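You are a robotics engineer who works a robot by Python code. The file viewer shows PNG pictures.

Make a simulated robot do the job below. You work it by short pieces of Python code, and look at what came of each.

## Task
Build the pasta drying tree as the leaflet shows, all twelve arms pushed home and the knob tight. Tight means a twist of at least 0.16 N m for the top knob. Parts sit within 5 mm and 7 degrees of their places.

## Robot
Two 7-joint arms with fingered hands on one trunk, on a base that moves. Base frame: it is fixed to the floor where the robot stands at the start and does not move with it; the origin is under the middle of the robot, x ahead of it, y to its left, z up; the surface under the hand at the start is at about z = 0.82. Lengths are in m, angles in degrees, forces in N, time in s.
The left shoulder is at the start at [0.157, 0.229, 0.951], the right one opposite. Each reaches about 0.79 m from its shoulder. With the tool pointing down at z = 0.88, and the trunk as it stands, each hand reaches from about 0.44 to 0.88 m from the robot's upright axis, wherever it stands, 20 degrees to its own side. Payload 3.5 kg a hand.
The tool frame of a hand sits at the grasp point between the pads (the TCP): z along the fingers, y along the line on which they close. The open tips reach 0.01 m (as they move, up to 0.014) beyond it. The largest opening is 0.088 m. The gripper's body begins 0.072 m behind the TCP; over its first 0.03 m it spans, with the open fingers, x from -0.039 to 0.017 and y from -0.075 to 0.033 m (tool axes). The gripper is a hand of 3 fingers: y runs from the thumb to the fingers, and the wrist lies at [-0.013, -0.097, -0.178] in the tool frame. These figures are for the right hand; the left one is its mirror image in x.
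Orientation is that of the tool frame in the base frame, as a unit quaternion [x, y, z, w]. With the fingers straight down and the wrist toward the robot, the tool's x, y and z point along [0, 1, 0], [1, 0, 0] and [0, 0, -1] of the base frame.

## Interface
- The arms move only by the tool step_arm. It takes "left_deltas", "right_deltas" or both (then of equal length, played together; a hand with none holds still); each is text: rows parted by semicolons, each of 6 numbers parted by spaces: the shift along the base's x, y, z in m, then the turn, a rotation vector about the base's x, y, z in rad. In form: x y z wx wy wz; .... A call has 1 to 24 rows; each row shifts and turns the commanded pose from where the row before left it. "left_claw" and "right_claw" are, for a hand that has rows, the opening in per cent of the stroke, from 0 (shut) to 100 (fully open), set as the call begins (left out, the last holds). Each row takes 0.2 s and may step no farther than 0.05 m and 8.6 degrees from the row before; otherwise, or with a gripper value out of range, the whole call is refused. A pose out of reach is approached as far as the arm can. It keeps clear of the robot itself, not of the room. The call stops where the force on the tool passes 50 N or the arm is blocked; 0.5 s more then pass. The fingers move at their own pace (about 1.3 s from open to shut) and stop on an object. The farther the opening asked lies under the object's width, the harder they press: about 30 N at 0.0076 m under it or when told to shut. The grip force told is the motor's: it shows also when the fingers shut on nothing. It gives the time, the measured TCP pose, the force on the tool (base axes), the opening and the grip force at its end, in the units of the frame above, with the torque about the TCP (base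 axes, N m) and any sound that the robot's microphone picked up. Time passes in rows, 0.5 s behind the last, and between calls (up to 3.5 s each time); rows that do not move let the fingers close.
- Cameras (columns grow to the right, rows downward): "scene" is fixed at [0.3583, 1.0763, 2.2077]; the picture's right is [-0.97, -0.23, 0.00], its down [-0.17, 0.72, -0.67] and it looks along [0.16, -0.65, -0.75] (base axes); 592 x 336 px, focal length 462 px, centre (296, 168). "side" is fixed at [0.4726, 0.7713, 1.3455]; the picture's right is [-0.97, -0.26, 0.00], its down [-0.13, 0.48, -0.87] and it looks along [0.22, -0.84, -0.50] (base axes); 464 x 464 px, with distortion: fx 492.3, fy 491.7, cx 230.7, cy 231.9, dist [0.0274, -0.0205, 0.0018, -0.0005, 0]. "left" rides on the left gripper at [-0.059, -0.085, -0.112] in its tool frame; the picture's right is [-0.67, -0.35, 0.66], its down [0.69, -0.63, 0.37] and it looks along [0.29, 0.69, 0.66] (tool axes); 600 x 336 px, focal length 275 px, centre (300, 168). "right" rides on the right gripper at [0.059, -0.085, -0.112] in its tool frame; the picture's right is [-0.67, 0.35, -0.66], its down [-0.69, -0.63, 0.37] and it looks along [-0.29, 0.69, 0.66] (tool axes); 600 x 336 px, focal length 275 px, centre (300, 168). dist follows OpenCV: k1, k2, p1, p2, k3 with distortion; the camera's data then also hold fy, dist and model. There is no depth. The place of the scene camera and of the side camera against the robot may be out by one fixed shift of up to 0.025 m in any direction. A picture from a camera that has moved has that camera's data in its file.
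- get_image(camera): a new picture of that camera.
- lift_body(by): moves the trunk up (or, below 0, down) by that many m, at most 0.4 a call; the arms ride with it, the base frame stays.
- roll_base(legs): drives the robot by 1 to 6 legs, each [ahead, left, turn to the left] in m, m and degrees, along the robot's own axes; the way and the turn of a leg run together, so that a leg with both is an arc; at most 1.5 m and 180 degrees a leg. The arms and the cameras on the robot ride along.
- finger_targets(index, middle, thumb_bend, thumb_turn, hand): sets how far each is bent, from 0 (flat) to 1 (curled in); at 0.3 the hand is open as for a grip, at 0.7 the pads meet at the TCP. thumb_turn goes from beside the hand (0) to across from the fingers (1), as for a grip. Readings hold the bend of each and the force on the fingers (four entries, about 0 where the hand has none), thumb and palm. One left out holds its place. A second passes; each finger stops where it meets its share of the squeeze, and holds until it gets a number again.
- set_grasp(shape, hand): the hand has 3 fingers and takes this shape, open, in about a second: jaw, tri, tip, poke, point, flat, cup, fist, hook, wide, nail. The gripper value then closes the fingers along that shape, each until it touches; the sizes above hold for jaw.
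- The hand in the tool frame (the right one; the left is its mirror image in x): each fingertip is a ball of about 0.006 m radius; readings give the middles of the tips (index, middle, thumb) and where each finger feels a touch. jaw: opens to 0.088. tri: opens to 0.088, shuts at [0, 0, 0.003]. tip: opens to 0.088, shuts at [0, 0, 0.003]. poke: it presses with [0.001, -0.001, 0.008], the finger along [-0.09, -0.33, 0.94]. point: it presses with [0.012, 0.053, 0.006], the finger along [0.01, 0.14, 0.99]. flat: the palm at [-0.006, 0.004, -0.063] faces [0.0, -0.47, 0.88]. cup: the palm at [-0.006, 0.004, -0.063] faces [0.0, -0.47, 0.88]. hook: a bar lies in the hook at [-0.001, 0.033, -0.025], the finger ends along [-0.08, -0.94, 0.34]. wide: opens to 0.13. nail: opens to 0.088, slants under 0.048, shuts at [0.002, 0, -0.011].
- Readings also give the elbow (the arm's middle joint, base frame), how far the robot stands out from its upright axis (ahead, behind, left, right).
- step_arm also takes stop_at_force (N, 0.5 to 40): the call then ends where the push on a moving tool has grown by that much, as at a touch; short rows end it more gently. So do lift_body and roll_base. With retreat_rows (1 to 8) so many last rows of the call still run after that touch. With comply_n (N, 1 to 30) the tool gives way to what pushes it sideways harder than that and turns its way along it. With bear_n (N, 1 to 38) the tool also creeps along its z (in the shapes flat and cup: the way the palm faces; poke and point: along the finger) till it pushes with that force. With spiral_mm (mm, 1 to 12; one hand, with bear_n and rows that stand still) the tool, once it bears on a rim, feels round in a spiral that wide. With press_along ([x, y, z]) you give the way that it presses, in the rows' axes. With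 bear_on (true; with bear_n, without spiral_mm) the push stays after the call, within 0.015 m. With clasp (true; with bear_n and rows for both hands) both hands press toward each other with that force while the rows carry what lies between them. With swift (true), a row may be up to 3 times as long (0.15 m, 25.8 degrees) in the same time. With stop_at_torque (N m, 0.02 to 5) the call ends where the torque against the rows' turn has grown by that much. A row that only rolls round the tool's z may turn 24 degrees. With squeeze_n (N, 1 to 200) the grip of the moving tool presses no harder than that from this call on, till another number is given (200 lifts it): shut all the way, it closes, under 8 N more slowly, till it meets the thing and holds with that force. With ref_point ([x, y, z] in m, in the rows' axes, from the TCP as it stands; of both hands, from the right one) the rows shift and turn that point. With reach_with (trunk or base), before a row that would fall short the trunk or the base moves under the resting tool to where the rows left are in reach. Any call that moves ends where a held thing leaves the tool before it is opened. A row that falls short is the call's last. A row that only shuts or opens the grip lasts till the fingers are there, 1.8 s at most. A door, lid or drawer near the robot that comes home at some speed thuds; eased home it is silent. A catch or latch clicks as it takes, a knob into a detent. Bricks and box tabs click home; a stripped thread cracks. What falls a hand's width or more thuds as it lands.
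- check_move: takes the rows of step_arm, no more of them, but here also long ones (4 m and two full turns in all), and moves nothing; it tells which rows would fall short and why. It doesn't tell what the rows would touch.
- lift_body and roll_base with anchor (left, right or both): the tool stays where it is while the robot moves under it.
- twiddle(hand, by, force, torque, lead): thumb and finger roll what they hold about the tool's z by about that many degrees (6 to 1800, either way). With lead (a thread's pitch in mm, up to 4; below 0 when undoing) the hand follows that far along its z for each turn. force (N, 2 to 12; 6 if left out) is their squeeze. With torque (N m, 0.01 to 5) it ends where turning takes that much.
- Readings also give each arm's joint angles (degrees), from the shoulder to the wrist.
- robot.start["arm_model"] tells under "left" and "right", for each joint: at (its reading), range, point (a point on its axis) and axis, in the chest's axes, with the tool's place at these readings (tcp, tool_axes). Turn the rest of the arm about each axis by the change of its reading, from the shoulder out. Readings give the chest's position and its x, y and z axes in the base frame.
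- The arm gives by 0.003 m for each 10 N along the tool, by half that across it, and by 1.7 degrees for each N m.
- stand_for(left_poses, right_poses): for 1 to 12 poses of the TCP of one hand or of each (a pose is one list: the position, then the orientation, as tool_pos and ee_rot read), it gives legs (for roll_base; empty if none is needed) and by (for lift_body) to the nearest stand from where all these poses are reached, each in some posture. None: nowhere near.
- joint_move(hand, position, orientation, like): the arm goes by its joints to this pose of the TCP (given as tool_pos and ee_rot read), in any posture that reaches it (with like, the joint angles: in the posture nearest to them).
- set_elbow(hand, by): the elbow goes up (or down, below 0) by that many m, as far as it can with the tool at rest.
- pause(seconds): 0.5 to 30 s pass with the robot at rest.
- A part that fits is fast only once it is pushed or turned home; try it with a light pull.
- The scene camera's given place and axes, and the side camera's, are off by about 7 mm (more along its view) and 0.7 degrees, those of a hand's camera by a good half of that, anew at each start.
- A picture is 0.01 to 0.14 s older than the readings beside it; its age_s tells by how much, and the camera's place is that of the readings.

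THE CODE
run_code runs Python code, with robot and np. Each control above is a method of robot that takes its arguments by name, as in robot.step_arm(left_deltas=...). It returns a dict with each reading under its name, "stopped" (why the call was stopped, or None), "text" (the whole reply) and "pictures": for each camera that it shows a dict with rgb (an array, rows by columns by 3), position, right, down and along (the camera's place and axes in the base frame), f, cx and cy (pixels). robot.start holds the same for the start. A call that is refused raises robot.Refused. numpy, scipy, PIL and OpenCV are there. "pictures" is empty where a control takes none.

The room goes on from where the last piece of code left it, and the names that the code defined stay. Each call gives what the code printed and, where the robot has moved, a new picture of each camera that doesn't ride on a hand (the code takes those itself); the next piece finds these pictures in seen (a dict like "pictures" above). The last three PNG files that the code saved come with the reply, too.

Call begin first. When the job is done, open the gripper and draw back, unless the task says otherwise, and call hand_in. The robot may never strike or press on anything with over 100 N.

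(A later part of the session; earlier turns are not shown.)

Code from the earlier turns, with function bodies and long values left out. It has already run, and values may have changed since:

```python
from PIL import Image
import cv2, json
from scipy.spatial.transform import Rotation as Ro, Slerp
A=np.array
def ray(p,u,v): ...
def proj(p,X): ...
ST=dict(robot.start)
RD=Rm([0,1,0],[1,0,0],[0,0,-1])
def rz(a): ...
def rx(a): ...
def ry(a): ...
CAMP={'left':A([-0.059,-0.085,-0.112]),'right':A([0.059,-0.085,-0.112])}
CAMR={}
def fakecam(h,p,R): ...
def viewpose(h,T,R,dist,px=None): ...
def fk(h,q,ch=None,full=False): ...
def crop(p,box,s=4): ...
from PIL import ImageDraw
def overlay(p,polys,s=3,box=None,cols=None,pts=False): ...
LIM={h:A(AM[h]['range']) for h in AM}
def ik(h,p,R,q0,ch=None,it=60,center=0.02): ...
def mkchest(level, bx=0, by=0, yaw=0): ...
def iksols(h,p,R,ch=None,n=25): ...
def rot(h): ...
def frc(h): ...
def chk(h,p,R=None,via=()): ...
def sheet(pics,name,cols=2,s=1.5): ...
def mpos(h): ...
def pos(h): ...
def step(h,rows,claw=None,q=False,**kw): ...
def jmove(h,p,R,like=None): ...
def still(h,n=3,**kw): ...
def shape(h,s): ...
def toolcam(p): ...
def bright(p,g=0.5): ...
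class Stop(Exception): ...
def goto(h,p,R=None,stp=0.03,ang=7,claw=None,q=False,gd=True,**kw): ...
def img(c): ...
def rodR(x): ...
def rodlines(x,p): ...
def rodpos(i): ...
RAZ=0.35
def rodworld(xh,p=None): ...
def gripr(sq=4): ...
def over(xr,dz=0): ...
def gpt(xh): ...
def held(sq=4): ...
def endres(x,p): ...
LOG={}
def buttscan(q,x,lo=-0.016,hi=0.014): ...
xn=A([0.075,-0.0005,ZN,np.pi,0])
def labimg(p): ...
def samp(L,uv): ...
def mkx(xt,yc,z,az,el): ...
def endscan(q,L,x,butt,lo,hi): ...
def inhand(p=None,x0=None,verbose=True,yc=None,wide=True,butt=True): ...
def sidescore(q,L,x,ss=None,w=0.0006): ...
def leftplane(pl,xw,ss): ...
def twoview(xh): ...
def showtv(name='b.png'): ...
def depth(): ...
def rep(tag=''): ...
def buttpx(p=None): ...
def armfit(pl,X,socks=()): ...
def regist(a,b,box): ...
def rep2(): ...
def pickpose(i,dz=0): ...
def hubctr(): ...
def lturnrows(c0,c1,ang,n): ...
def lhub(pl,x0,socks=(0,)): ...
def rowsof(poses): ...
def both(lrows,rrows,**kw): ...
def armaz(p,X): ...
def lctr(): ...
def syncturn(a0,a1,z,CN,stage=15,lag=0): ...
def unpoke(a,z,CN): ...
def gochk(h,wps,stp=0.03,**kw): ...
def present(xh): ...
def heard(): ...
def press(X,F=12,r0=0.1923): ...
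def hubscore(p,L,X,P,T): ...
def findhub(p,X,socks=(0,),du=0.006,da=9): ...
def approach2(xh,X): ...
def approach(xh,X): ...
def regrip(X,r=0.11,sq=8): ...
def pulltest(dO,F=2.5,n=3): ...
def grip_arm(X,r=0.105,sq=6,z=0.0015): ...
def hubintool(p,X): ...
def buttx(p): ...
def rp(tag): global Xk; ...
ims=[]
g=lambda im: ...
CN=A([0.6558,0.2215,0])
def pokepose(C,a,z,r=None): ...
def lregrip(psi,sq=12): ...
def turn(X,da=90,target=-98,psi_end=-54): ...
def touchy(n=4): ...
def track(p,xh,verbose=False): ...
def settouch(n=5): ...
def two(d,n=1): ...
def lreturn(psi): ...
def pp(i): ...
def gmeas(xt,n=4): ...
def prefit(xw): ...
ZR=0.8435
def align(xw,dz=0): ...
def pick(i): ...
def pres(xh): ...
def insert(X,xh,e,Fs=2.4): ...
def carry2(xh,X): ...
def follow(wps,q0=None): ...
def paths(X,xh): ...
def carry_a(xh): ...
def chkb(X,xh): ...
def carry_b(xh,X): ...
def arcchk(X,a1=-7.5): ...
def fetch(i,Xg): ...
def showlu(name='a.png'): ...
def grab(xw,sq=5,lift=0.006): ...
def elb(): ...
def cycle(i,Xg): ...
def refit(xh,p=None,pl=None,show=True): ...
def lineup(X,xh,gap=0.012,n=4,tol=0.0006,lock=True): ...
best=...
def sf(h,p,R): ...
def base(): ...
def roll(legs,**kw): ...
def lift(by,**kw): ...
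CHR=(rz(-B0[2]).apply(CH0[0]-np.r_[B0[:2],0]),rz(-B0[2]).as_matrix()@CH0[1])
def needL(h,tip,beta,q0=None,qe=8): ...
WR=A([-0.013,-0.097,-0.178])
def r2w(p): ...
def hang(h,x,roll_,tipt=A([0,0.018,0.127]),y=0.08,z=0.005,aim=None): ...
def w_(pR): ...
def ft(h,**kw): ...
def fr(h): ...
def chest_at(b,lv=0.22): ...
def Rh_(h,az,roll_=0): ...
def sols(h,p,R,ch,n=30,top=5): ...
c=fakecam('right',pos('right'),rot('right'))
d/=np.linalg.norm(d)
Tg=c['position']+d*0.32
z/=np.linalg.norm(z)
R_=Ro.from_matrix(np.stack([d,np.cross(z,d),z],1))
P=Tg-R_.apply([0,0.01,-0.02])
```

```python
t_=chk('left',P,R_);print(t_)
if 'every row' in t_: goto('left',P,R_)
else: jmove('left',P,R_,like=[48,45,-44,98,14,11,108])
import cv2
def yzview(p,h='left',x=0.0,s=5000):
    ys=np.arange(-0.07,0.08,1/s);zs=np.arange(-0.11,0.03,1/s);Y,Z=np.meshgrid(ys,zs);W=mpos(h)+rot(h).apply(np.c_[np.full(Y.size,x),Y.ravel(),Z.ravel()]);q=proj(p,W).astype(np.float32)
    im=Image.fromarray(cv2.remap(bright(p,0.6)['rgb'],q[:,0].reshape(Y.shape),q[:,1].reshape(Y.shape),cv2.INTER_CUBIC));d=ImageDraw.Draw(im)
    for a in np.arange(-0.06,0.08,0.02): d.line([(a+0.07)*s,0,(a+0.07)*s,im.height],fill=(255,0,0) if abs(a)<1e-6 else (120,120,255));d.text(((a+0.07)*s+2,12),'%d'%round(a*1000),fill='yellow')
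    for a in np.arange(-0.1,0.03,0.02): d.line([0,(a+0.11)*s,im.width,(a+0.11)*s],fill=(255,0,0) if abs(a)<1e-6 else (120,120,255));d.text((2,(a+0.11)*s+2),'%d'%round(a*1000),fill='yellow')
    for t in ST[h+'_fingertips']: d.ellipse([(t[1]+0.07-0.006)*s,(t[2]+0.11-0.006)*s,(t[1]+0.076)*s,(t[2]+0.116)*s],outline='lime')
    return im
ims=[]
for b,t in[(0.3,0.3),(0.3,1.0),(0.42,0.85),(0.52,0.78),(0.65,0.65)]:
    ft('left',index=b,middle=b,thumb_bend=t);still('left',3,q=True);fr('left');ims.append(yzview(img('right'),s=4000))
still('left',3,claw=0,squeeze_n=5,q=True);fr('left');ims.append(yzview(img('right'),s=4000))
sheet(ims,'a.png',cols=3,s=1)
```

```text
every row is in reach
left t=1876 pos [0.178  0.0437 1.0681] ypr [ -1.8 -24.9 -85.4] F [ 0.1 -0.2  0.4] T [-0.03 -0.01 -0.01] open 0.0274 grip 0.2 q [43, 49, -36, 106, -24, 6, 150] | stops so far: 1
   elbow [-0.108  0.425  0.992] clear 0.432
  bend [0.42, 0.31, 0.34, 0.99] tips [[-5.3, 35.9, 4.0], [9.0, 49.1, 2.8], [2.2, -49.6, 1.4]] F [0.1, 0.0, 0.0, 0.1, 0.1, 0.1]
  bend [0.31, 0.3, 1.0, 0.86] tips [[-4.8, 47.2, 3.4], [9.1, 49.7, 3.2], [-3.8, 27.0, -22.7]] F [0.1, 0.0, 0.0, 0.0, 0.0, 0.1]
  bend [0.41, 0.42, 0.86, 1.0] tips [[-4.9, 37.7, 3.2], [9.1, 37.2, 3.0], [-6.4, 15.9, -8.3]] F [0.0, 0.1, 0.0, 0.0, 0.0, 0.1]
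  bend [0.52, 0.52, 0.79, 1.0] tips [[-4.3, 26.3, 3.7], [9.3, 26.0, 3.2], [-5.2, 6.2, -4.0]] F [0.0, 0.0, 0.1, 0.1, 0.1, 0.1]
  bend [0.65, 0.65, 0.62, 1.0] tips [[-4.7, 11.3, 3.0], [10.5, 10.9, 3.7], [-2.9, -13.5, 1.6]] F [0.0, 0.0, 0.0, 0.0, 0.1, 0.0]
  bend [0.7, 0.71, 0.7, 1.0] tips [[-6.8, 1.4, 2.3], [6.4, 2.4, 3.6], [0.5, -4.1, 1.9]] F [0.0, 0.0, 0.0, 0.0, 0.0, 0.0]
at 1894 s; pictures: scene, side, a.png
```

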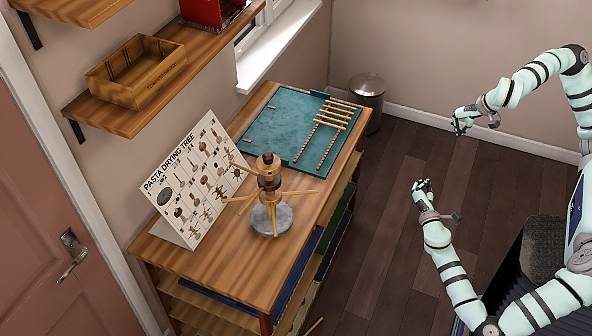

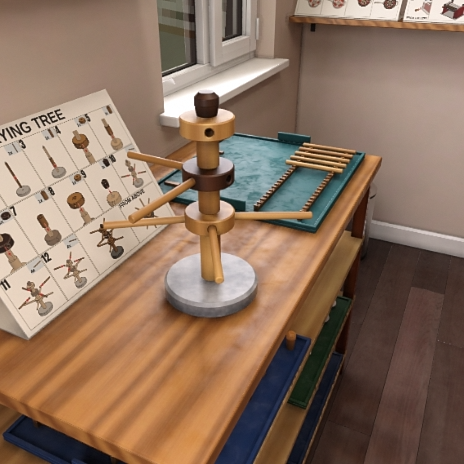

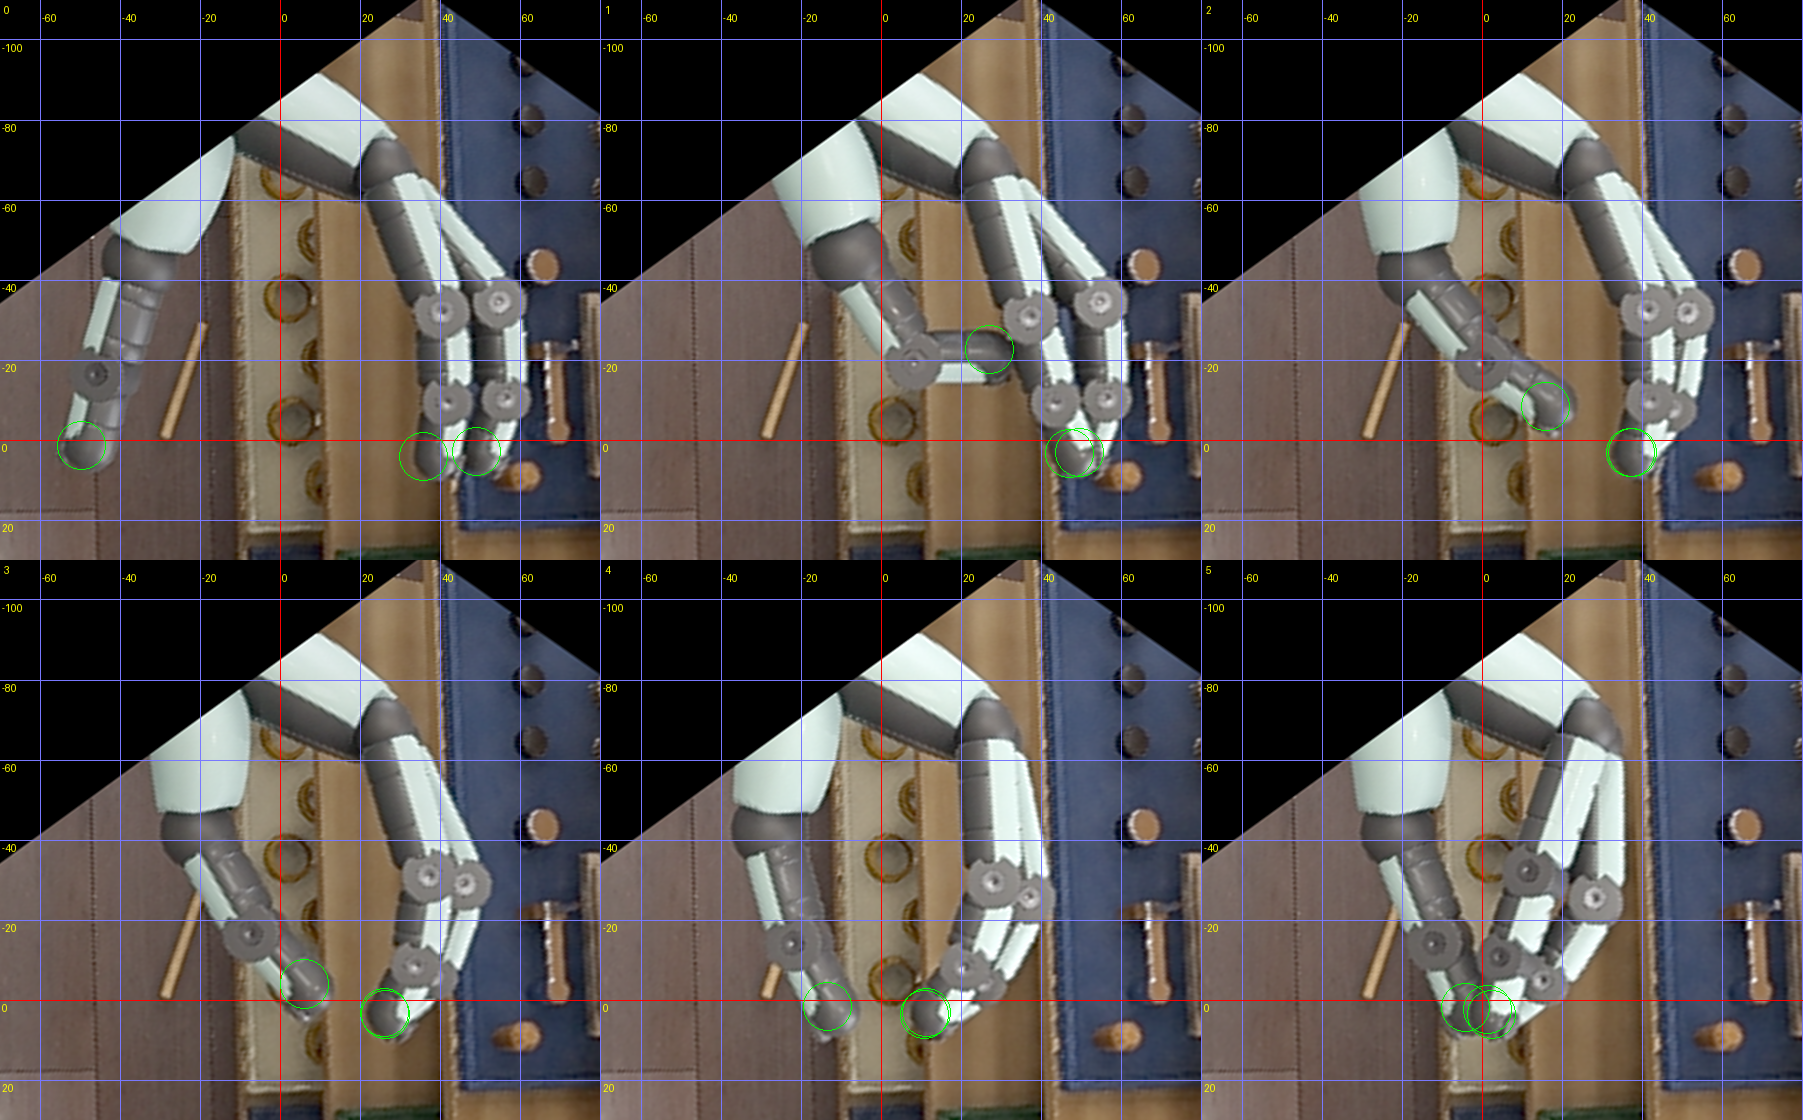

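```python
LT=0.137
def stick(h,tip,lean,pitch,side=1):
    """robot frame. stick (tool z) leans inward by lean, forward by pitch; side=+1: tool y outward, -1: inward"""
    s=1 if h=='left' else -1;R_=ry(-pitch)*rx(-s*lean)*rz(90*s*side)*RD
    return A(tip)-R_.apply([0,0,LT+0.003]),R_
print(stick('left',[0.38,0.08,0.005],25,15)[1].as_matrix().T.round(2))
def path(side,lean,p0,p1,x0,x1):
    out=[]
    for z,lv in [(0.005,0),(0.03,0),(0.06,0),(0.1,0),(0.15,0),(0.2,0),(0.27,0.07),(0.35,0.15),(0.42,0.22),(0.5,0.22),(0.58,0.22),(0.66,0.3),(0.74,0.38),(0.8,0.44),(0.9,0.44)]:
        f=z/0.9;out.append((stick('left',[x0+(x1-x0)*f,0.08,z],lean,p0+(p1-p0)*f,side),CHR if lv==0 else mkchest(lv)))
    return out
for side,lean,p0,p1,x0,x1 in[(1,25,13,13,0.36,0.45),(1,25,13,35,0.36,0.55),(-1,5,15,15,0.40,0.45),(-1,5,15,35,0.40,0.55)]:
    W=path(side,lean,p0,p1,x0,x1);res_=[]
    for m,q,el in iksols('left',*W[0][0],W[0][1],30):
        if any(np.abs(q-r_[1][0]).max()<15 for r_ in res_): continue
        Q=[q];ok=True;mm=99
        for (pR,ch),(pR0,ch0) in zip(W[1:],W[:-1]):
            for t in(0.34,0.67,1):
                q,e,m_=ik('left',pR0[0]+(pR[0]-pR0[0])*t,pR[1],q,(ch0[0]+(ch[0]-ch0[0])*t,Ro.from_matrix(ch0[1]+(ch[1]-ch0[1])*t).as_matrix()),center=0.005)
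                ok&=e<1e-3
            Q.append(q);mm=min(mm,np.delete(np.minimum(q-LIM['left'][:,0],LIM['left'][:,1]-q),3).min())
        res_.append((mm if ok else -1,Q))
    res_.sort(key=lambda a:-a[0]);print(side,lean,p0,p1,x0,x1,len(res_))
    for mm,Q in res_[:3]: print('   ',round(mm),'maxstep',np.abs(np.diff(Q,axis=0)).max().round(),Q[0].round(),Q[5].round(),Q[10].round(),Q[-1].round())
```

```text
[[-0.97  0.   -0.26]
 [ 0.11  0.91 -0.41]
 [ 0.23 -0.42 -0.88]]
1 25 13 13 0.36 0.45 10
    15 maxstep 18.0 [  52.   14. -109.   46.   28.  -53. -145.] [  64.   42. -101.  110.   47.  -98. -130.] [  74.   43. -105.  112.   71.  -87. -142.] [  82.   46. -102.  110.   91.  -85. -157.]
    15 maxstep 18.0 [  59.   10. -127.   45.   38.  -50. -135.] [  68.   41. -105.  110.   48.  -96. -127.] [  75.   43. -106.  112.   71.  -86. -142.] [  82.   46. -102.  110.   91.  -85. -157.]
    15 maxstep 18.0 [  43.   15.  -85.   46.   15.  -55. -159.] [  58.   43.  -94.  110.   45. -100. -135.] [  72.   44. -104.  112.   71.  -88. -143.] [  81.   47. -101.  110.   91.  -86. -157.]
1 25 13 35 0.36 0.55 9
    29 maxstep 19.0 [  56.   12. -119.   45.   34.  -52. -139.] [  64.   41. -102.  108.   42.  -99. -127.] [  67.   41. -103.  109.   54.  -92. -135.] [  74.   43. -102.  106.   61.  -87. -142.]
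    21 maxstep 19.0 [  44.   15.  -89.   46.   17.  -55. -157.] [  57.   42.  -94.  108.   39. -101. -134.] [  65.   42. -100.  109.   54.  -93. -136.] [  73.   43. -101.  106.   61.  -88. -142.]
    20 maxstep 19.0 [ 28.   7. -42.  45. 142.  50. -32.] [ 13.  21. -39. 107. 133.  94. -65.] [ 13.  18. -36. 107. 136. 106. -79.] [ 19.  15. -30. 105. 136. 113. -89.]
-1 5 15 15 0.4 0.45 11
    36 maxstep 23.0 [  35.    7.  -19.   29.  109.  -39. -144.] [ 19.  33. -35. 104.  63. -47. -59.] [ 25.  41. -44. 106.  77. -57. -39.] [ 35.  45. -45. 107.  92. -65. -29.]
    25 maxstep 20.0 [ 42.  15. -61.  29. -36.  29.   6.] [ 62.  54. -96. 105. -12. -20.  43.] [  76.   52. -113.  107.   -1.   -9.   53.] [  92.   51. -122.  107.    4.    3.   59.]
    23 maxstep 20.0 [ 45.  16. -74.  29. -14.  27.  -2.] [ 55.  54. -87. 105.   5. -19.  21.] [  73.   53. -108.  107.   20.  -10.   30.] [  93.   51. -124.  107.   26.    4.   37.]
-1 5 15 35 0.4 0.55 11
    49 maxstep 21.0 [ 49.  16. -91.  29.  12.  28. -14.] [ 43.  51. -71. 103.  22. -20. -10.] [ 52.  52. -84. 103.  34. -18.  -5.] [ 64.  54. -92. 102.  44. -14.  -5.]
    47 maxstep 21.0 [ 45.  16. -76.  29. -12.  27.  -4.] [ 50.  52. -80. 104.   4. -19.  14.] [ 59.  53. -93. 103.  14. -15.  20.] [  70.   53. -100.  102.   21.  -11.   21.]
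    39 maxstep 42.0 [  56.   14. -120.   29.   53.   34.  -29.] [ 27.  42. -49. 103.  52. -31. -48.] [ 33.  46. -58. 103.  61. -33. -40.] [ 41.  49. -60. 102.  71. -35. -39.]
at 1894 s; pictures: none, as the robot has not moved
```

```python
BT=A([0.165,-0.2,0]);ch=chest_at(BT)
print([rodpos(i).round(3) for i in(7,11)])
for yw in(0,25,45):
    Pr=A([0.67,-0.24,0.905]);Rr=rz(yw)*RD;d=Rr.apply([1,0,0]);az=yw+90
    print('yaw',yw,'right');sols('right',Pr,Rr,ch,n=20,top=1)
    for ro in(0,45,90):
        R_=Rh_('left',az,ro);P=Pr+d*0.066+[0,0,-0.004];print(' left roll',ro,'wrist',(P+R_.apply(WR*[-1,1,1])).round(2));sols('left',P,R_,ch,n=20,top=3)
```

```text
[array([ 0.571, -0.327,  0.844]), array([ 0.572, -0.471,  0.844])]
yaw 0 right
   35 [  61.   29.  -49.  109.   69. -122.  111.] [ 0.49 -0.51  1.  ]
 left roll 0 wrist [0.57 0.   0.89]
   45 [ 38.  45. -54.  99.  53.  11.  82.] [0.39 0.22 0.95]
   45 [ 57.  52. -81.  99.  80.  32.  58.] [0.44 0.22 1.02]
   45 [ 33.  41. -47.  99.   5.   6. 127.] [0.37 0.21 0.93]
 left roll 45 wrist [0.59 0.   0.96]
   39 [  39.   45.  -43.  105. -118.   36.  -80.] [0.4  0.22 0.96]
   39 [ 48.  51. -56. 105.  77. -24. 123.] [0.42 0.23 1.  ]
   31 [  27.   25.  -20.  104. -133.   62. -102.] [0.35 0.14 0.88]
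 left roll 90 wrist [0.66 0.   1.  ]
   51 [ 57.  49. -56.  93. -87.  58. -71.] [0.46 0.21 1.02]
   38 [  93.   53. -109.   93.  -16.   31. -106.] [0.51 0.18 1.16]
   34 [  40.   25.  -19.   92. -130.   96.  -83.] [0.41 0.13 0.92]
yaw 25 right
   33 [ 112.   45. -113.  111.   64.  -48.  101.] [ 0.52 -0.52  1.25]
 left roll 0 wrist [ 0.48 -0.06  0.89]
   30 [ 39.  44. -68. 114. 112.  56.  -6.] [0.39 0.21 0.94]
   29 [ 62.  47. -95. 115. 108.  78.   4.] [0.46 0.2  1.02]
   23 [  2.  -0. -19. 113.  34. -22.  66.] [0.21 0.03 0.83]
 left roll 45 wrist [ 0.5  -0.05  0.96]
   23 [ 12.   9. -21. 121.  36. -66. 140.] [0.27 0.08 0.84]
   21 [  78.   53. -101.  123.    1.  -60. -111.] [0.49 0.2  1.1 ]
   12 [  41.   47.  -59.  123.   15.  -54. -160.] [0.4  0.22 0.96]
 left roll 90 wrist [ 0.56 -0.02  1.  ]
   28 [  43.   48.  -48.  116. -135.   51.  -14.] [0.41 0.22 0.98]
   27 [  62.   57.  -73.  117. -135.   32.   11.] [0.45 0.24 1.06]
   27 [  75.   59.  -88.  117.   47.  -22. -137.] [0.47 0.23 1.11]
yaw 45 right
   38 [  50.   27.  -31.  106.   75. -101.   43.] [ 0.46 -0.52  0.95]
 left roll 0 wrist [ 0.43 -0.14  0.89]
   30 [ 13.  15. -48. 114. 101.  58. -35.] [0.26 0.09 0.84]
   29 [ 43.  32. -79. 115.  98.  99. -28.] [0.41 0.15 0.92]
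   29 [  65.   32. -100.  115.    3. -122. -119.] [0.49 0.12 1.  ]
 left roll 45 wrist [ 0.44 -0.12  0.96]
   19 [ 29.  26. -54. 125. 136.  86. -21.] [0.35 0.14 0.88]
   19 [  31.   28.  -56.  125.    6.  -87. -148.] [0.36 0.14 0.89]
   18 [  56.   38.  -79.  126.   17.  -98. -115.] [0.46 0.16 0.98]
 left roll 90 wrist [ 0.49 -0.08  1.  ]
   17 [  85.   50. -101.  127.   21.  -56.  -74.] [0.51 0.18 1.13]
   16 [  18.   12.  -27.  125.   46.  -88. -156.] [0.3  0.08 0.85]
   3 [  8. -20. -11. 125. 159. 101. -67.] [ 0.24 -0.07  0.86]
at 1894 s; pictures: none, as the robot has not moved
```

```python
TREE={0.958:[-146,-56,34,124],1.034:[-8,82],1.11:[]}
def treepts():
    P=[np.c_[np.full(12,CN[0]),np.full(12,CN[1]),np.linspace(0.84,1.16,12)]];r=[np.full(12,0.04)]
    for z,L in TREE.items():
        for a in L: P.append(np.r_[CN[:2],z]+np.outer(np.linspace(0.04,0.168,10),rz(a).apply([1,0,0])));r.append(np.full(10,0.007))
    return np.concatenate(P),np.concatenate(r)
def armballs(h,q,ch=None,hand=True):
    p_,R_,P,Z=fk(h,q,ch,True);s=A([-1,1,1]) if h=='left' else A([1,1,1]);T=lambda a:p_+R_@(A(a)*s)
    B=np.r_[np.linspace(P[1],P[3],6),np.linspace(P[3],P[5],8),np.linspace(P[5],T([-0.013,-0.04,-0.115]),4)];r=np.r_[np.full(6,0.06),np.linspace(0.06,0.045,8),np.full(4,0.045)]
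    if hand: B=np.r_[B,[T([0.065,-0.095,-0.125]),T([0,-0.03,-0.07]),T([0,0.02,-0.07])]];r=np.r_[r,0.032,0.028,0.025]
    return B,r
def clr(h,q=None,ch=None):
    q=ST[h+'_joint angles'] if q is None else q;B,r=armballs(h,q,ch);P,rp=treepts()
    t=(np.linalg.norm(B[:,None]-P[None],axis=2)-r[:,None]-rp[None]).min()
    tb=(np.hypot(np.maximum(0.49-B[:,0],0),np.maximum(B[:,2]-0.85,0))-r).min();return round(t,3),round(tb,3)
BT=A([0.165,-0.36,0]);ch=chest_at(BT)
Pr=A([0.68,-0.37,0.915]);Rr=rz(10)*RD;d=Rr.apply([1,0,0])
for ro in(0,20,45,90):
    R_=Rh_('left',100,ro);print('roll',ro)
    for off in(0.066,0.13):
        P=Pr+d*off
        for q in sols('left',P,R_,ch,n=20,top=3): print('       clear',clr('left',q,ch))
print(clr('left',None,ch))
```

```text
roll 0
   37 [ 23.  37. -35. 107.  23.  -6. 108.] [0.33 0.04 0.9 ]
   36 [ 47.  55. -70. 108. 101.  32.  32.] [0.41 0.09 1.  ]
   34 [  80.   55. -113.  108.  -48.  -64. -106.] [0.49 0.05 1.11]
       clear (np.float64(0.136), np.float64(0.003))
       clear (np.float64(0.056), np.float64(0.007))
       clear (np.float64(0.097), np.float64(0.007))
   35 [ 11.  30. -14. 109.  96. -24.  38.] [0.27 0.02 0.87]
   35 [ 19.  48. -33. 109.  -0.   3. 134.] [0.3  0.09 0.93]
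   35 [ 21.  52. -38. 109.  62.   6.  73.] [0.31 0.1  0.95]
       clear (np.float64(0.145), np.float64(0.001))
       clear (np.float64(0.105), np.float64(0.007))
       clear (np.float64(0.095), np.float64(0.007))
roll 20
   32 [ 21.  34. -28. 112.  51. -30. 107.] [0.32 0.03 0.89]
   31 [ 54.  60. -75. 113. 132.  28.  28.] [0.42 0.09 1.04]
   24 [  17.   23.  -18.  112. -140.   41. -108.] [ 0.3  -0.02  0.86]
       clear (np.float64(0.142), np.float64(0.021))
       clear (np.float64(0.058), np.float64(0.021))
       clear (np.float64(0.178), np.float64(0.018))
   30 [ 22.  53. -34. 114.  51. -14. 113.] [0.32 0.1  0.95]
   29 [  55.   71.  -80.  115.  -57.  -26. -113.] [0.4  0.13 1.08]
   27 [  37.   66.  -56.  115.  -40.  -13. -145.] [0.36 0.13 1.02]
       clear (np.float64(0.089), np.float64(0.021))
       clear (np.float64(0.064), np.float64(0.021))
       clear (np.float64(0.065), np.float64(0.021))
roll 45
   31 [ 31.  44. -34. 113.  63. -42. 137.] [0.36 0.06 0.94]
   29 [  94.   59. -118.  114.  126.   32.   78.] [0.49 0.05 1.17]
   25 [  30.   42.  -33.  113. -139.   44.  -67.] [0.36 0.06 0.93]
       clear (np.float64(0.092), np.float64(0.026))
       clear (np.float64(0.141), np.float64(0.026))
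       clear (np.float64(0.097), np.float64(0.026))
   29 [  18.   36.  -13.  115. -131.   58.  -93.] [0.3  0.05 0.9 ]
   29 [ 22.  49. -24. 115.  78. -43. 122.] [0.32 0.09 0.94]
   29 [  26.   55.  -32.  115. -122.   34.  -72.] [0.33 0.11 0.97]
       clear (np.float64(0.112), np.float64(0.026))
       clear (np.float64(0.086), np.float64(0.026))
       clear (np.float64(0.074), np.float64(0.026))
roll 90
   42 [  40.   41.  -29.  102. -116.   74.  -61.] [0.4  0.04 0.95]
   41 [ 86.  62. -99. 103. -39.  21. -77.] [0.48 0.07 1.15]
   13 [ 85.  63. -98. 103. 151. -22. 115.] [0.47 0.07 1.15]
       clear (np.float64(0.071), np.float64(0.02))
       clear (np.float64(0.132), np.float64(0.02))
       clear (np.float64(0.131), np.float64(0.02))
   39 [ 45.  63. -45. 105. -87.  55. -66.] [0.39 0.11 1.04]
   39 [ 71.  72. -82. 105. -52.  33. -78.] [0.43 0.11 1.13]
   28 [  29.   28.   -4.  104. -136.  104.  -83.] [0.36 0.01 0.9 ]
       clear (np.float64(0.051), np.float64(0.02))
       clear (np.float64(0.091), np.float64(0.02))
       clear (np.float64(0.101), np.float64(0.02))
(np.float64(0.055), np.float64(0.093))
at 1894 s; pictures: none, as the robot has not moved
```

```python
def frombase(P,R_,b):
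    """world pose for base b -> world pose for the present base"""
    c=base();Q=rz(c[2]-b[2]);return Q.apply(A(P)-np.r_[b[:2],0])+np.r_[c[:2],0],Q*R_
RL90=Rh_('left',100,90);PLW=A([0.61,-0.21,1.03])
S=sols('left',PLW,RL90,chest_at(BT),n=30,top=4)
P,R_=frombase([0.65,-0.46,1.05],rz(60)*RD,BT);t_=chk('right',P,R_);print(t_)
if 'every row' in t_: goto('right',P,R_)
P,R_=frombase(PLW,RL90,BT);jmove('left',P,R_,like=[50,63,-45,110,-87,55,-66]);print(clr('left',None,chest_at(BT)),clr('right',None,chest_at(BT)))
```

```text
25 [  31.   46.   -0.  119. -118.  104.  -65.] [0.37 0.08 0.96]
   25 [ 35.  67. -16. 119. -94.  75. -58.] [0.36 0.14 1.04]
   23 [ 55.  86. -48. 121. -67.  51. -63.] [0.36 0.16 1.15]
   23 [ 72.  90. -69. 121. -55.  44. -69.] [0.36 0.15 1.19]
every row is in reach
right t=1899 pos [ 0.125  -0.1031  1.0501] ypr [59.5 -0.2  0.1] F [0.2 0.7 0.3] T [0.01 0.03 0.01] open 0.0000 grip 5.3 q [102, 70, -80, 111, 118, -56, 18] | stops so far: 1
   elbow [-0.074 -0.43   1.244] clear 0.533
left t=1903 pos [0.0879 0.1471 1.0305] ypr [ 10.1  89.8 -89.4] F [ 0.7 -0.1  0.1] T [-0.02 -0.01 -0.03] open 0.0000 grip 4.7 q [43, 80, -32, 120, -76, 58, -59] | stops so far: 1
(np.float64(0.123), np.float64(0.133)) (np.float64(0.523), np.float64(0.241))
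at 1903 s; pictures: scene, side
```

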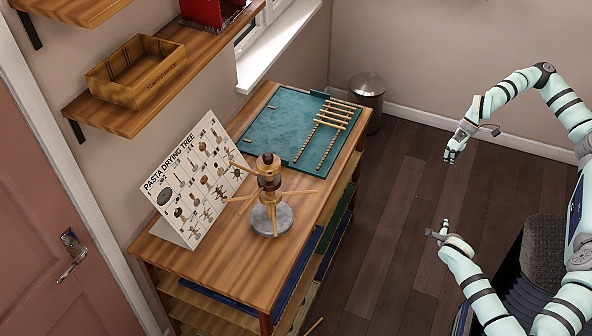

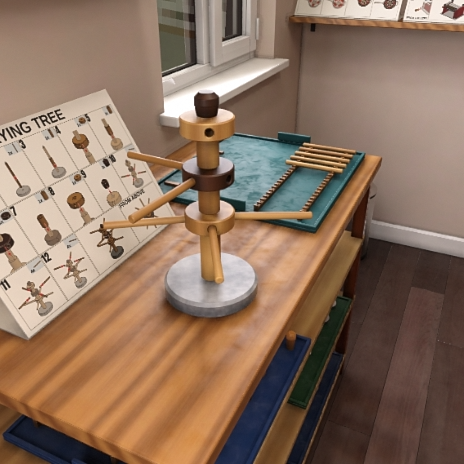

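```python
def drive(b,split=None,tol=(0.008,0.6)):
    for k in range(3):
        c=base();d=rz(-c[2]).apply(np.r_[A(b[:2])-c[:2],0]);dh=b[2]-c[2]
        if np.hypot(*d[:2])<tol[0] and abs(dh)<tol[1]: break
        legs=[]
        if abs(dh)>=0.3: legs.append([0,0,float(dh)]);d=rz(-dh).apply(d)
        if np.hypot(*d[:2])>=tol[0]/2: legs.append([float(d[0]),float(d[1]),0])
        r=roll(legs)
        if r['stopped']: raise Stop(r['stopped'])
drive([-0.35,-0.36,0],tol=(0.02,1));drive([0.08,-0.36,0],tol=(0.02,1));print(clr('left'),clr('right'));drive(BT)
print(pos('left'),pos('right'),clr('left'),clr('right'))
```

```text
base [-0.351 -0.359 -0.2  ]  []
base [ 0.081 -0.366 -0.7  ]  []
(np.float64(0.165), np.float64(0.137)) (np.float64(0.552), np.float64(0.244))
base [ 0.168 -0.356 -0.1  ]  []
[ 0.6102 -0.2071  1.0309] [ 0.6499 -0.4581  1.0514] (np.float64(0.125), np.float64(0.137)) (np.float64(0.522), np.float64(0.244))
at 1915 s; pictures: scene, side
```

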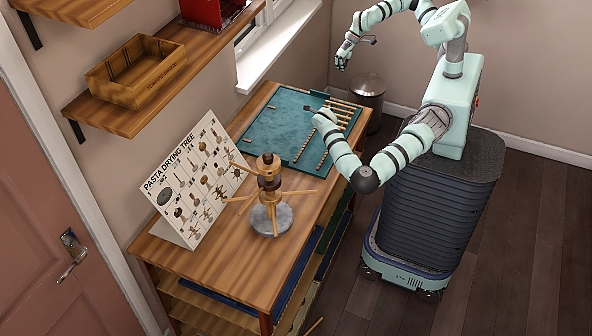

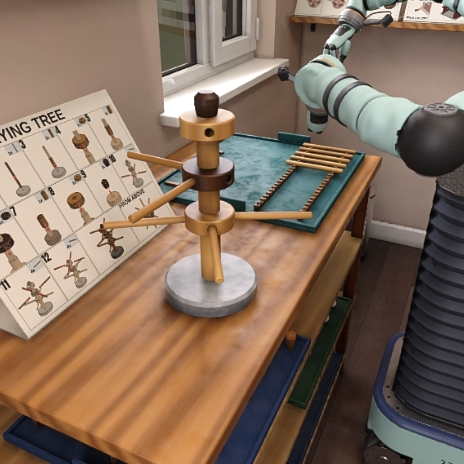

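```python
PH=A([0.68,-0.37,0.929]);RH=rz(10)*RD;dH=RH.apply([1,0,0]);PL=PH+dH*0.066+[0,0,-0.004]
print(chk('left',PL,RL90,via=[(PL+dH*0.05,RL90)]))
xw=np.r_[rodpos(7),np.radians(RAZ),0];print(chk('right',PH,RH,via=[over(xw,0.07),over(xw,0),over(xw,0.05)]))
ZN=0.0036
def grab(xw,sq=5,lift=0.006):
    dz=0
    for k in range(8):
        x_,xt=align(xw,dz);z_pre=gpt(xt)[2];gripr(sq)
        if held(sq):
            xh,yc,tz=gmeas(xt,3);z=gpt(xh)[2]
            if 0.0027<z<0.0044 and 0.0021<tz<0.0034:
                step('right',[[0,0,lift/3,0,0,0]]*3,stop_at_force=5,q=True)
                if held(sq):
                    xh,yc2,tz=gmeas(xh,3)
                    if held(sq) and 0.0024<gpt(xh)[2]<0.0046 and tz<0.0035 and endres(xh,toolcam(LOG['ih']))[1]<0.8: return xh,0.4*yc+0.6*yc2
                print('  bad after lift');step('right',[[0,0,-lift/3,0,0,0]]*2,stop_at_force=3,q=True)
            else: dz=float(np.clip(dz+0.5*((0.0035-z)-(ZN+dz-z_pre)),-0.002,0.002))
        still('right',2,claw=26,q=True)
        p_,R_=over(np.r_[x_[:2],ZR+dz+ZN-xn[2],x_[3:]],0)
        if np.linalg.norm(p_-pos('right'))>0.002: goto('right',p_,R_,stp=0.004,stop_at_force=3,q=True)
    raise Stop('no good grip')
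```

```text
every row is in reach
every row is in reach
at 1917 s; pictures: scene, side
```

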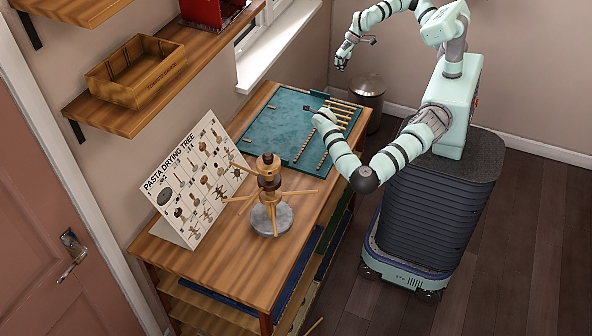

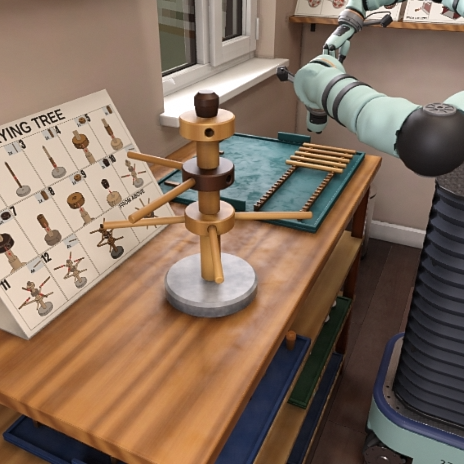

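```python
shape('left','tri');still('left',4,claw=32,q=True);fr('left')
def offer(xh):
    P=pos('right').copy();gochk('right',[(P+[0,0,0.025],rot('right')),(PH,RH)],stp=0.02)
    if not held(5): raise Stop('hold lost')
    xh,q=inhand(None,xh,yc=LOG['yc'],wide=False);return xh
def axpose(h,E,d,R0,depth):
    """hand pose with tool z along d (end E -> other end); E lies 'depth' behind the fingertip plane"""
    R_=Ro.align_vectors([d],[R0.apply([0,0,1])])[0]*R0;return A(E)+d*depth-R_.apply([0,0,0.003]),R_
xh=pick(7);xh=offer(xh)
xw=rodworld(xh,LOG['ih']);d=rodR(xw).apply([1,0,0]);print(xw,d)
gochk('left',[axpose('left',xw[:3],d,RL90,-0.03)],stp=0.025)
p=img('right');pl=img('left');xh,q=inhand(p,xh,yc=LOG['yc'],wide=False);xw=rodworld(xh,p)
sheet([overlay(bright(p,0.7),rodlines(xw,p),3,box=(100,36,400,336),cols=['red']),overlay(bright(pl,0.7),rodlines(xw,pl),3,box=(220,36,520,336),cols=['red'])],'a.png',s=1)
```

```text
bend [0.57, 0.57, 0.58, 1.0] tips [[-7.1, 19.4, 2.8], [7.3, 20.2, 3.8], [0.0, -19.5, 3.4]] F [0.0, 0.1, 0.0, 0.0, 0.1, 0.0]
  rod 7 off mm [-0.8 -1.  -0. ] 0.44 [0.19, 0.15]
  before closing: off mm [0.9 0.4 0.8] ends [0.15, 0.13]
  before closing: off mm [ 1.1 -0.3  0.5] ends [0.37, 0.11]
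  grip: TCP z 0.8470 touch z [3.9 4.  3. ] yc 0.9 image z 3.8 tip [75.1  1.   3.8] az,el [ 0.  -0.1] [0.27, 0.22] [1.9, 2.6, 5.2]
  before closing: off mm [-0.1  1.5 -0.4] ends [0.7, 0.12]
  before closing: off mm [0.4 0.3 0.6] ends [0.26, 0.16]
  grip: TCP z 0.8485 touch z [3.9 4.4 2.5] yc -1.1 image z 3.6 tip [75.3 -1.1  3.5] az,el [0.  0.1] [0.08, 0.13] [2.2, 2.8, 4.9]
  before closing: off mm [ 0.6 -0.5  1.3] ends [0.65, 0.51]
  before closing: off mm [-0.7 -0.3  0.1] ends [1.11, 0.32]
  grip: TCP z 0.8472 touch z [3.9 4.3 2.8] yc -0.8 image z 3.3 tip [74.8 -1.3  3.3] az,el [-0.3 -0. ] [0.2, 0.19] [3.8, 3.2, 6.9]
  before closing: off mm [-0.6 -0.6 -0.5] ends [0.82, 0.31]
  grip: TCP z 0.8471 touch z [2.8 2.8 3. ] yc -1.1 image z 3.0 tip [74.2 -1.9  2.7] az,el [-0.7  0.3] [0.23, 0.2] [1.9, 2.1, 4.0]
  grip: TCP z 0.8534 touch z [2.8 3.  3.2] yc -0.7 image z 3.5 tip [74.3 -2.   4.4] az,el [-1.1 -0.7] [0.17, 0.22] [2.1, 2.5, 4.6]
in hand: tip [74.3 -2.1  4.2] grip yz [-0.8  3.4] az,el -0.97 -0.6 ends [0.05, 0.17] scores 35.0 17.2 5.2
[ 0.6651 -0.2974  0.9246 -1.3785  0.0077] [ 0.1911 -0.9815  0.0077]
in hand: tip [74.3 -2.1  4.2] grip yz [-0.8  3.4] az,el -1.0 -0.56 ends [0.14, 0.17] scores 35.0 17.8 5.2
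at 1959 s; pictures: scene, side, a.png
```

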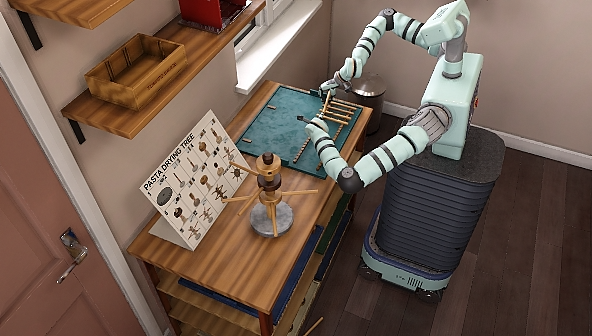

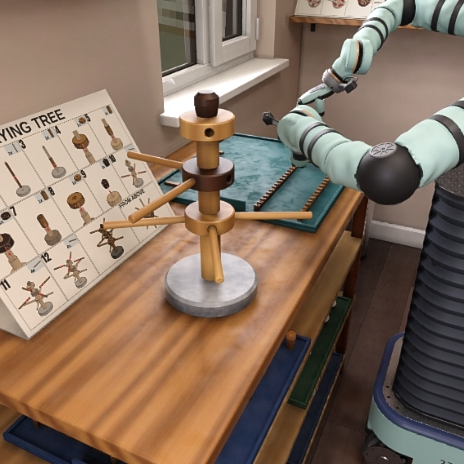

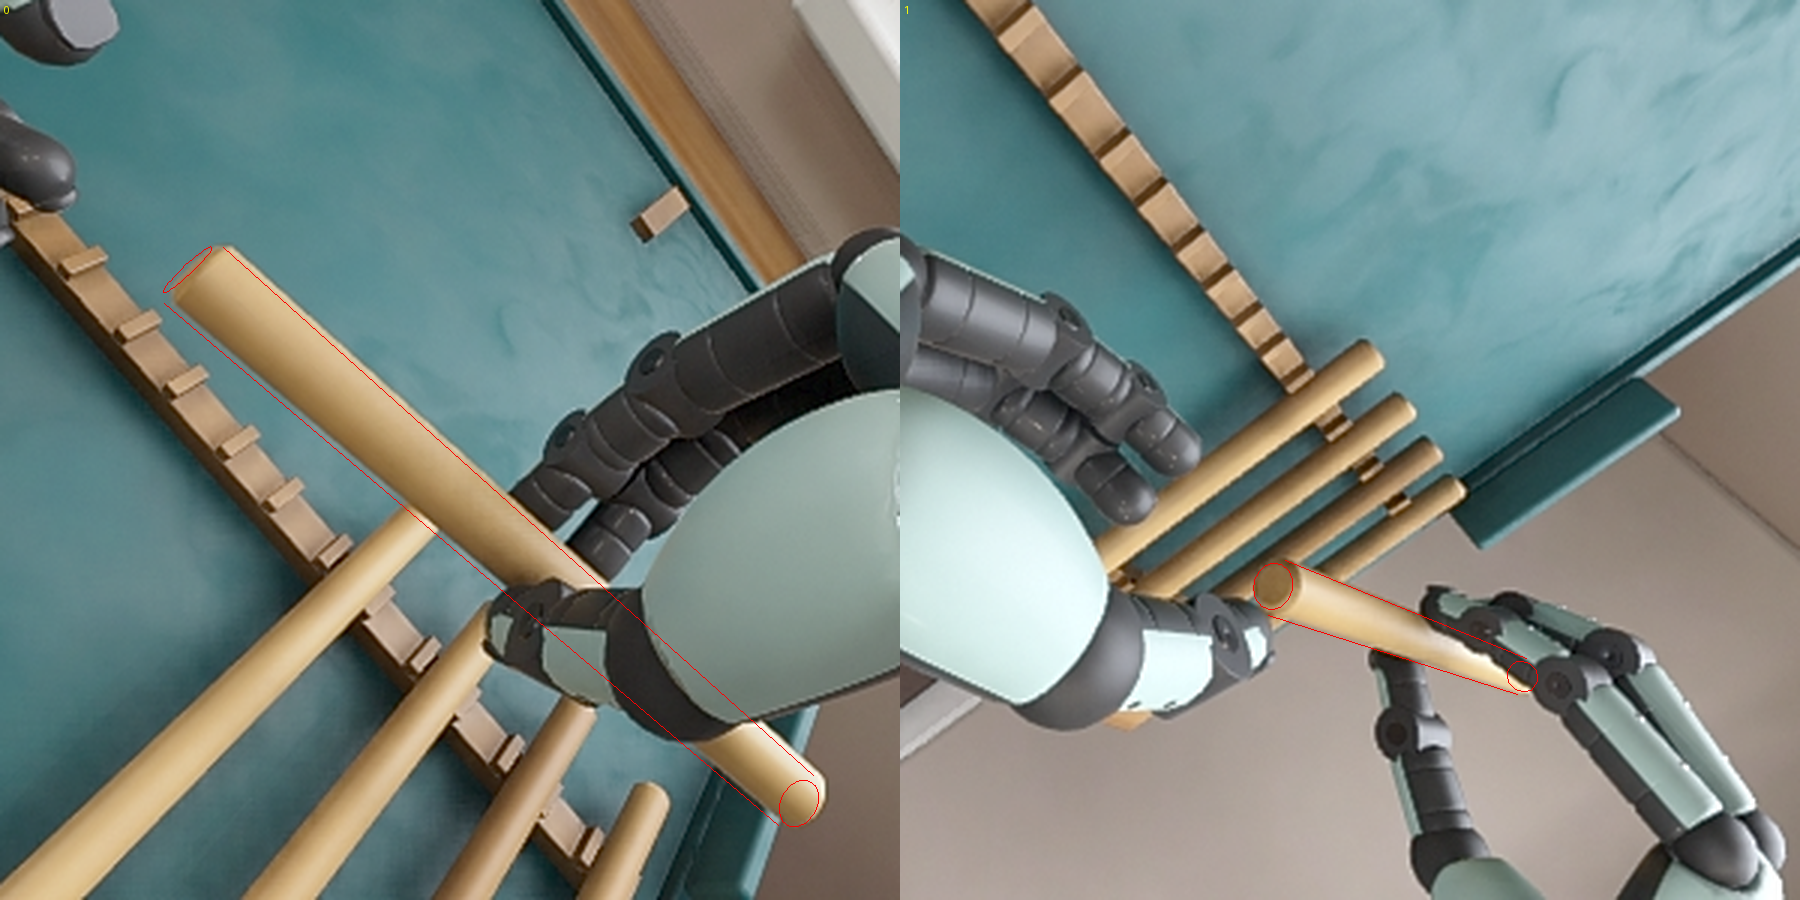

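```python
q=toolcam(p);print(q['position'],p['tool']['right'][0],mpos('right'),p['tool']['right'][1].inv().apply(p['position']-p['tool']['right'][0]),p.get('age_s'))
```

```text
[ 0.0559 -0.0788 -0.1102] [ 0.68   -0.3705  0.9285] [ 0.6796 -0.3713  0.9283] [ 0.0555 -0.0785 -0.1105] 0.029
at 1959 s; pictures: none, as the robot has not moved
```

```python
_img0=img
def img(c):
    p=_img0(c)
    if c in('left','right'):
        P0,R0_=p['tool'][c];M=R0_.as_matrix()@CAMR[c];p.update(position=P0+R0_.apply(CAMP[c]),right=M[:,0],down=M[:,1],along=M[:,2])
    return p
def frt(h): print('  %s tips'%h,(A(ST[h+'_fingertips'])*1000).round(1).tolist(),'F',[ST[h+'_finger forces'][k] for k in(0,1,4)],'touch',[None if t is None else (A(t)*1000).round(1).tolist() for t in ST[h+'_touch']] if any(f>0.3 for f in ST[h+'_finger forces']) else None,'open %.4f'%ST[h+'_opening'],'grip',ST[h+'_grasp_force'],'Fw',frc(h).round(1))
d=rodR(xw).apply([1,0,0]);r=goto('left',*axpose('left',xw[:3],d,RL90,0.013),stp=0.01,stop_at_force=2.5,q=True)
p=img('right');pl=img('left');I1=[overlay(bright(p,0.7),rodlines(rodworld(xh,p),p),3,box=(70,36,320,286),cols=['red']),overlay(bright(pl,0.7),rodlines(xw,pl),3,box=(220,86,470,336),cols=['red'])]
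still('left',1,claw=0,squeeze_n=5,q=True);still('left',2,claw=0,squeeze_n=5,q=True);frt('left');frt('right')
p=img('right');pl=img('left');I1+=[crop(bright(p,0.7),(70,36,320,286),3),crop(bright(pl,0.7),(220,86,470,336),3)]
sheet(I1,'a.png',s=1)
```

```text
left tips [[-7.4, 8.8, 4.9], [7.2, 7.2, 3.8], [-0.8, -8.8, 2.8]] F [1.5, 2.7, 3.6] touch [[-4.2, 6.4, 3.5], [4.5, 4.7, 3.3], [0.4, -5.7, 2.9]] open 0.0035 grip 3.7 Fw [-0.7 -0.6 -0.3]
  right tips [[6.0, 8.7, 3.8], [-6.9, 9.5, 3.2], [-0.8, -11.7, 1.8]] F [2.4, 1.9, 4.1] touch [[7.2, 5.3, 3.4], [-7.5, 5.0, 3.7], [0.1, -7.7, 2.6]] open 0.0078 grip 4.6 Fw [-0.6 -0.6 -1. ]
at 1963 s; pictures: scene, side, a.png
```

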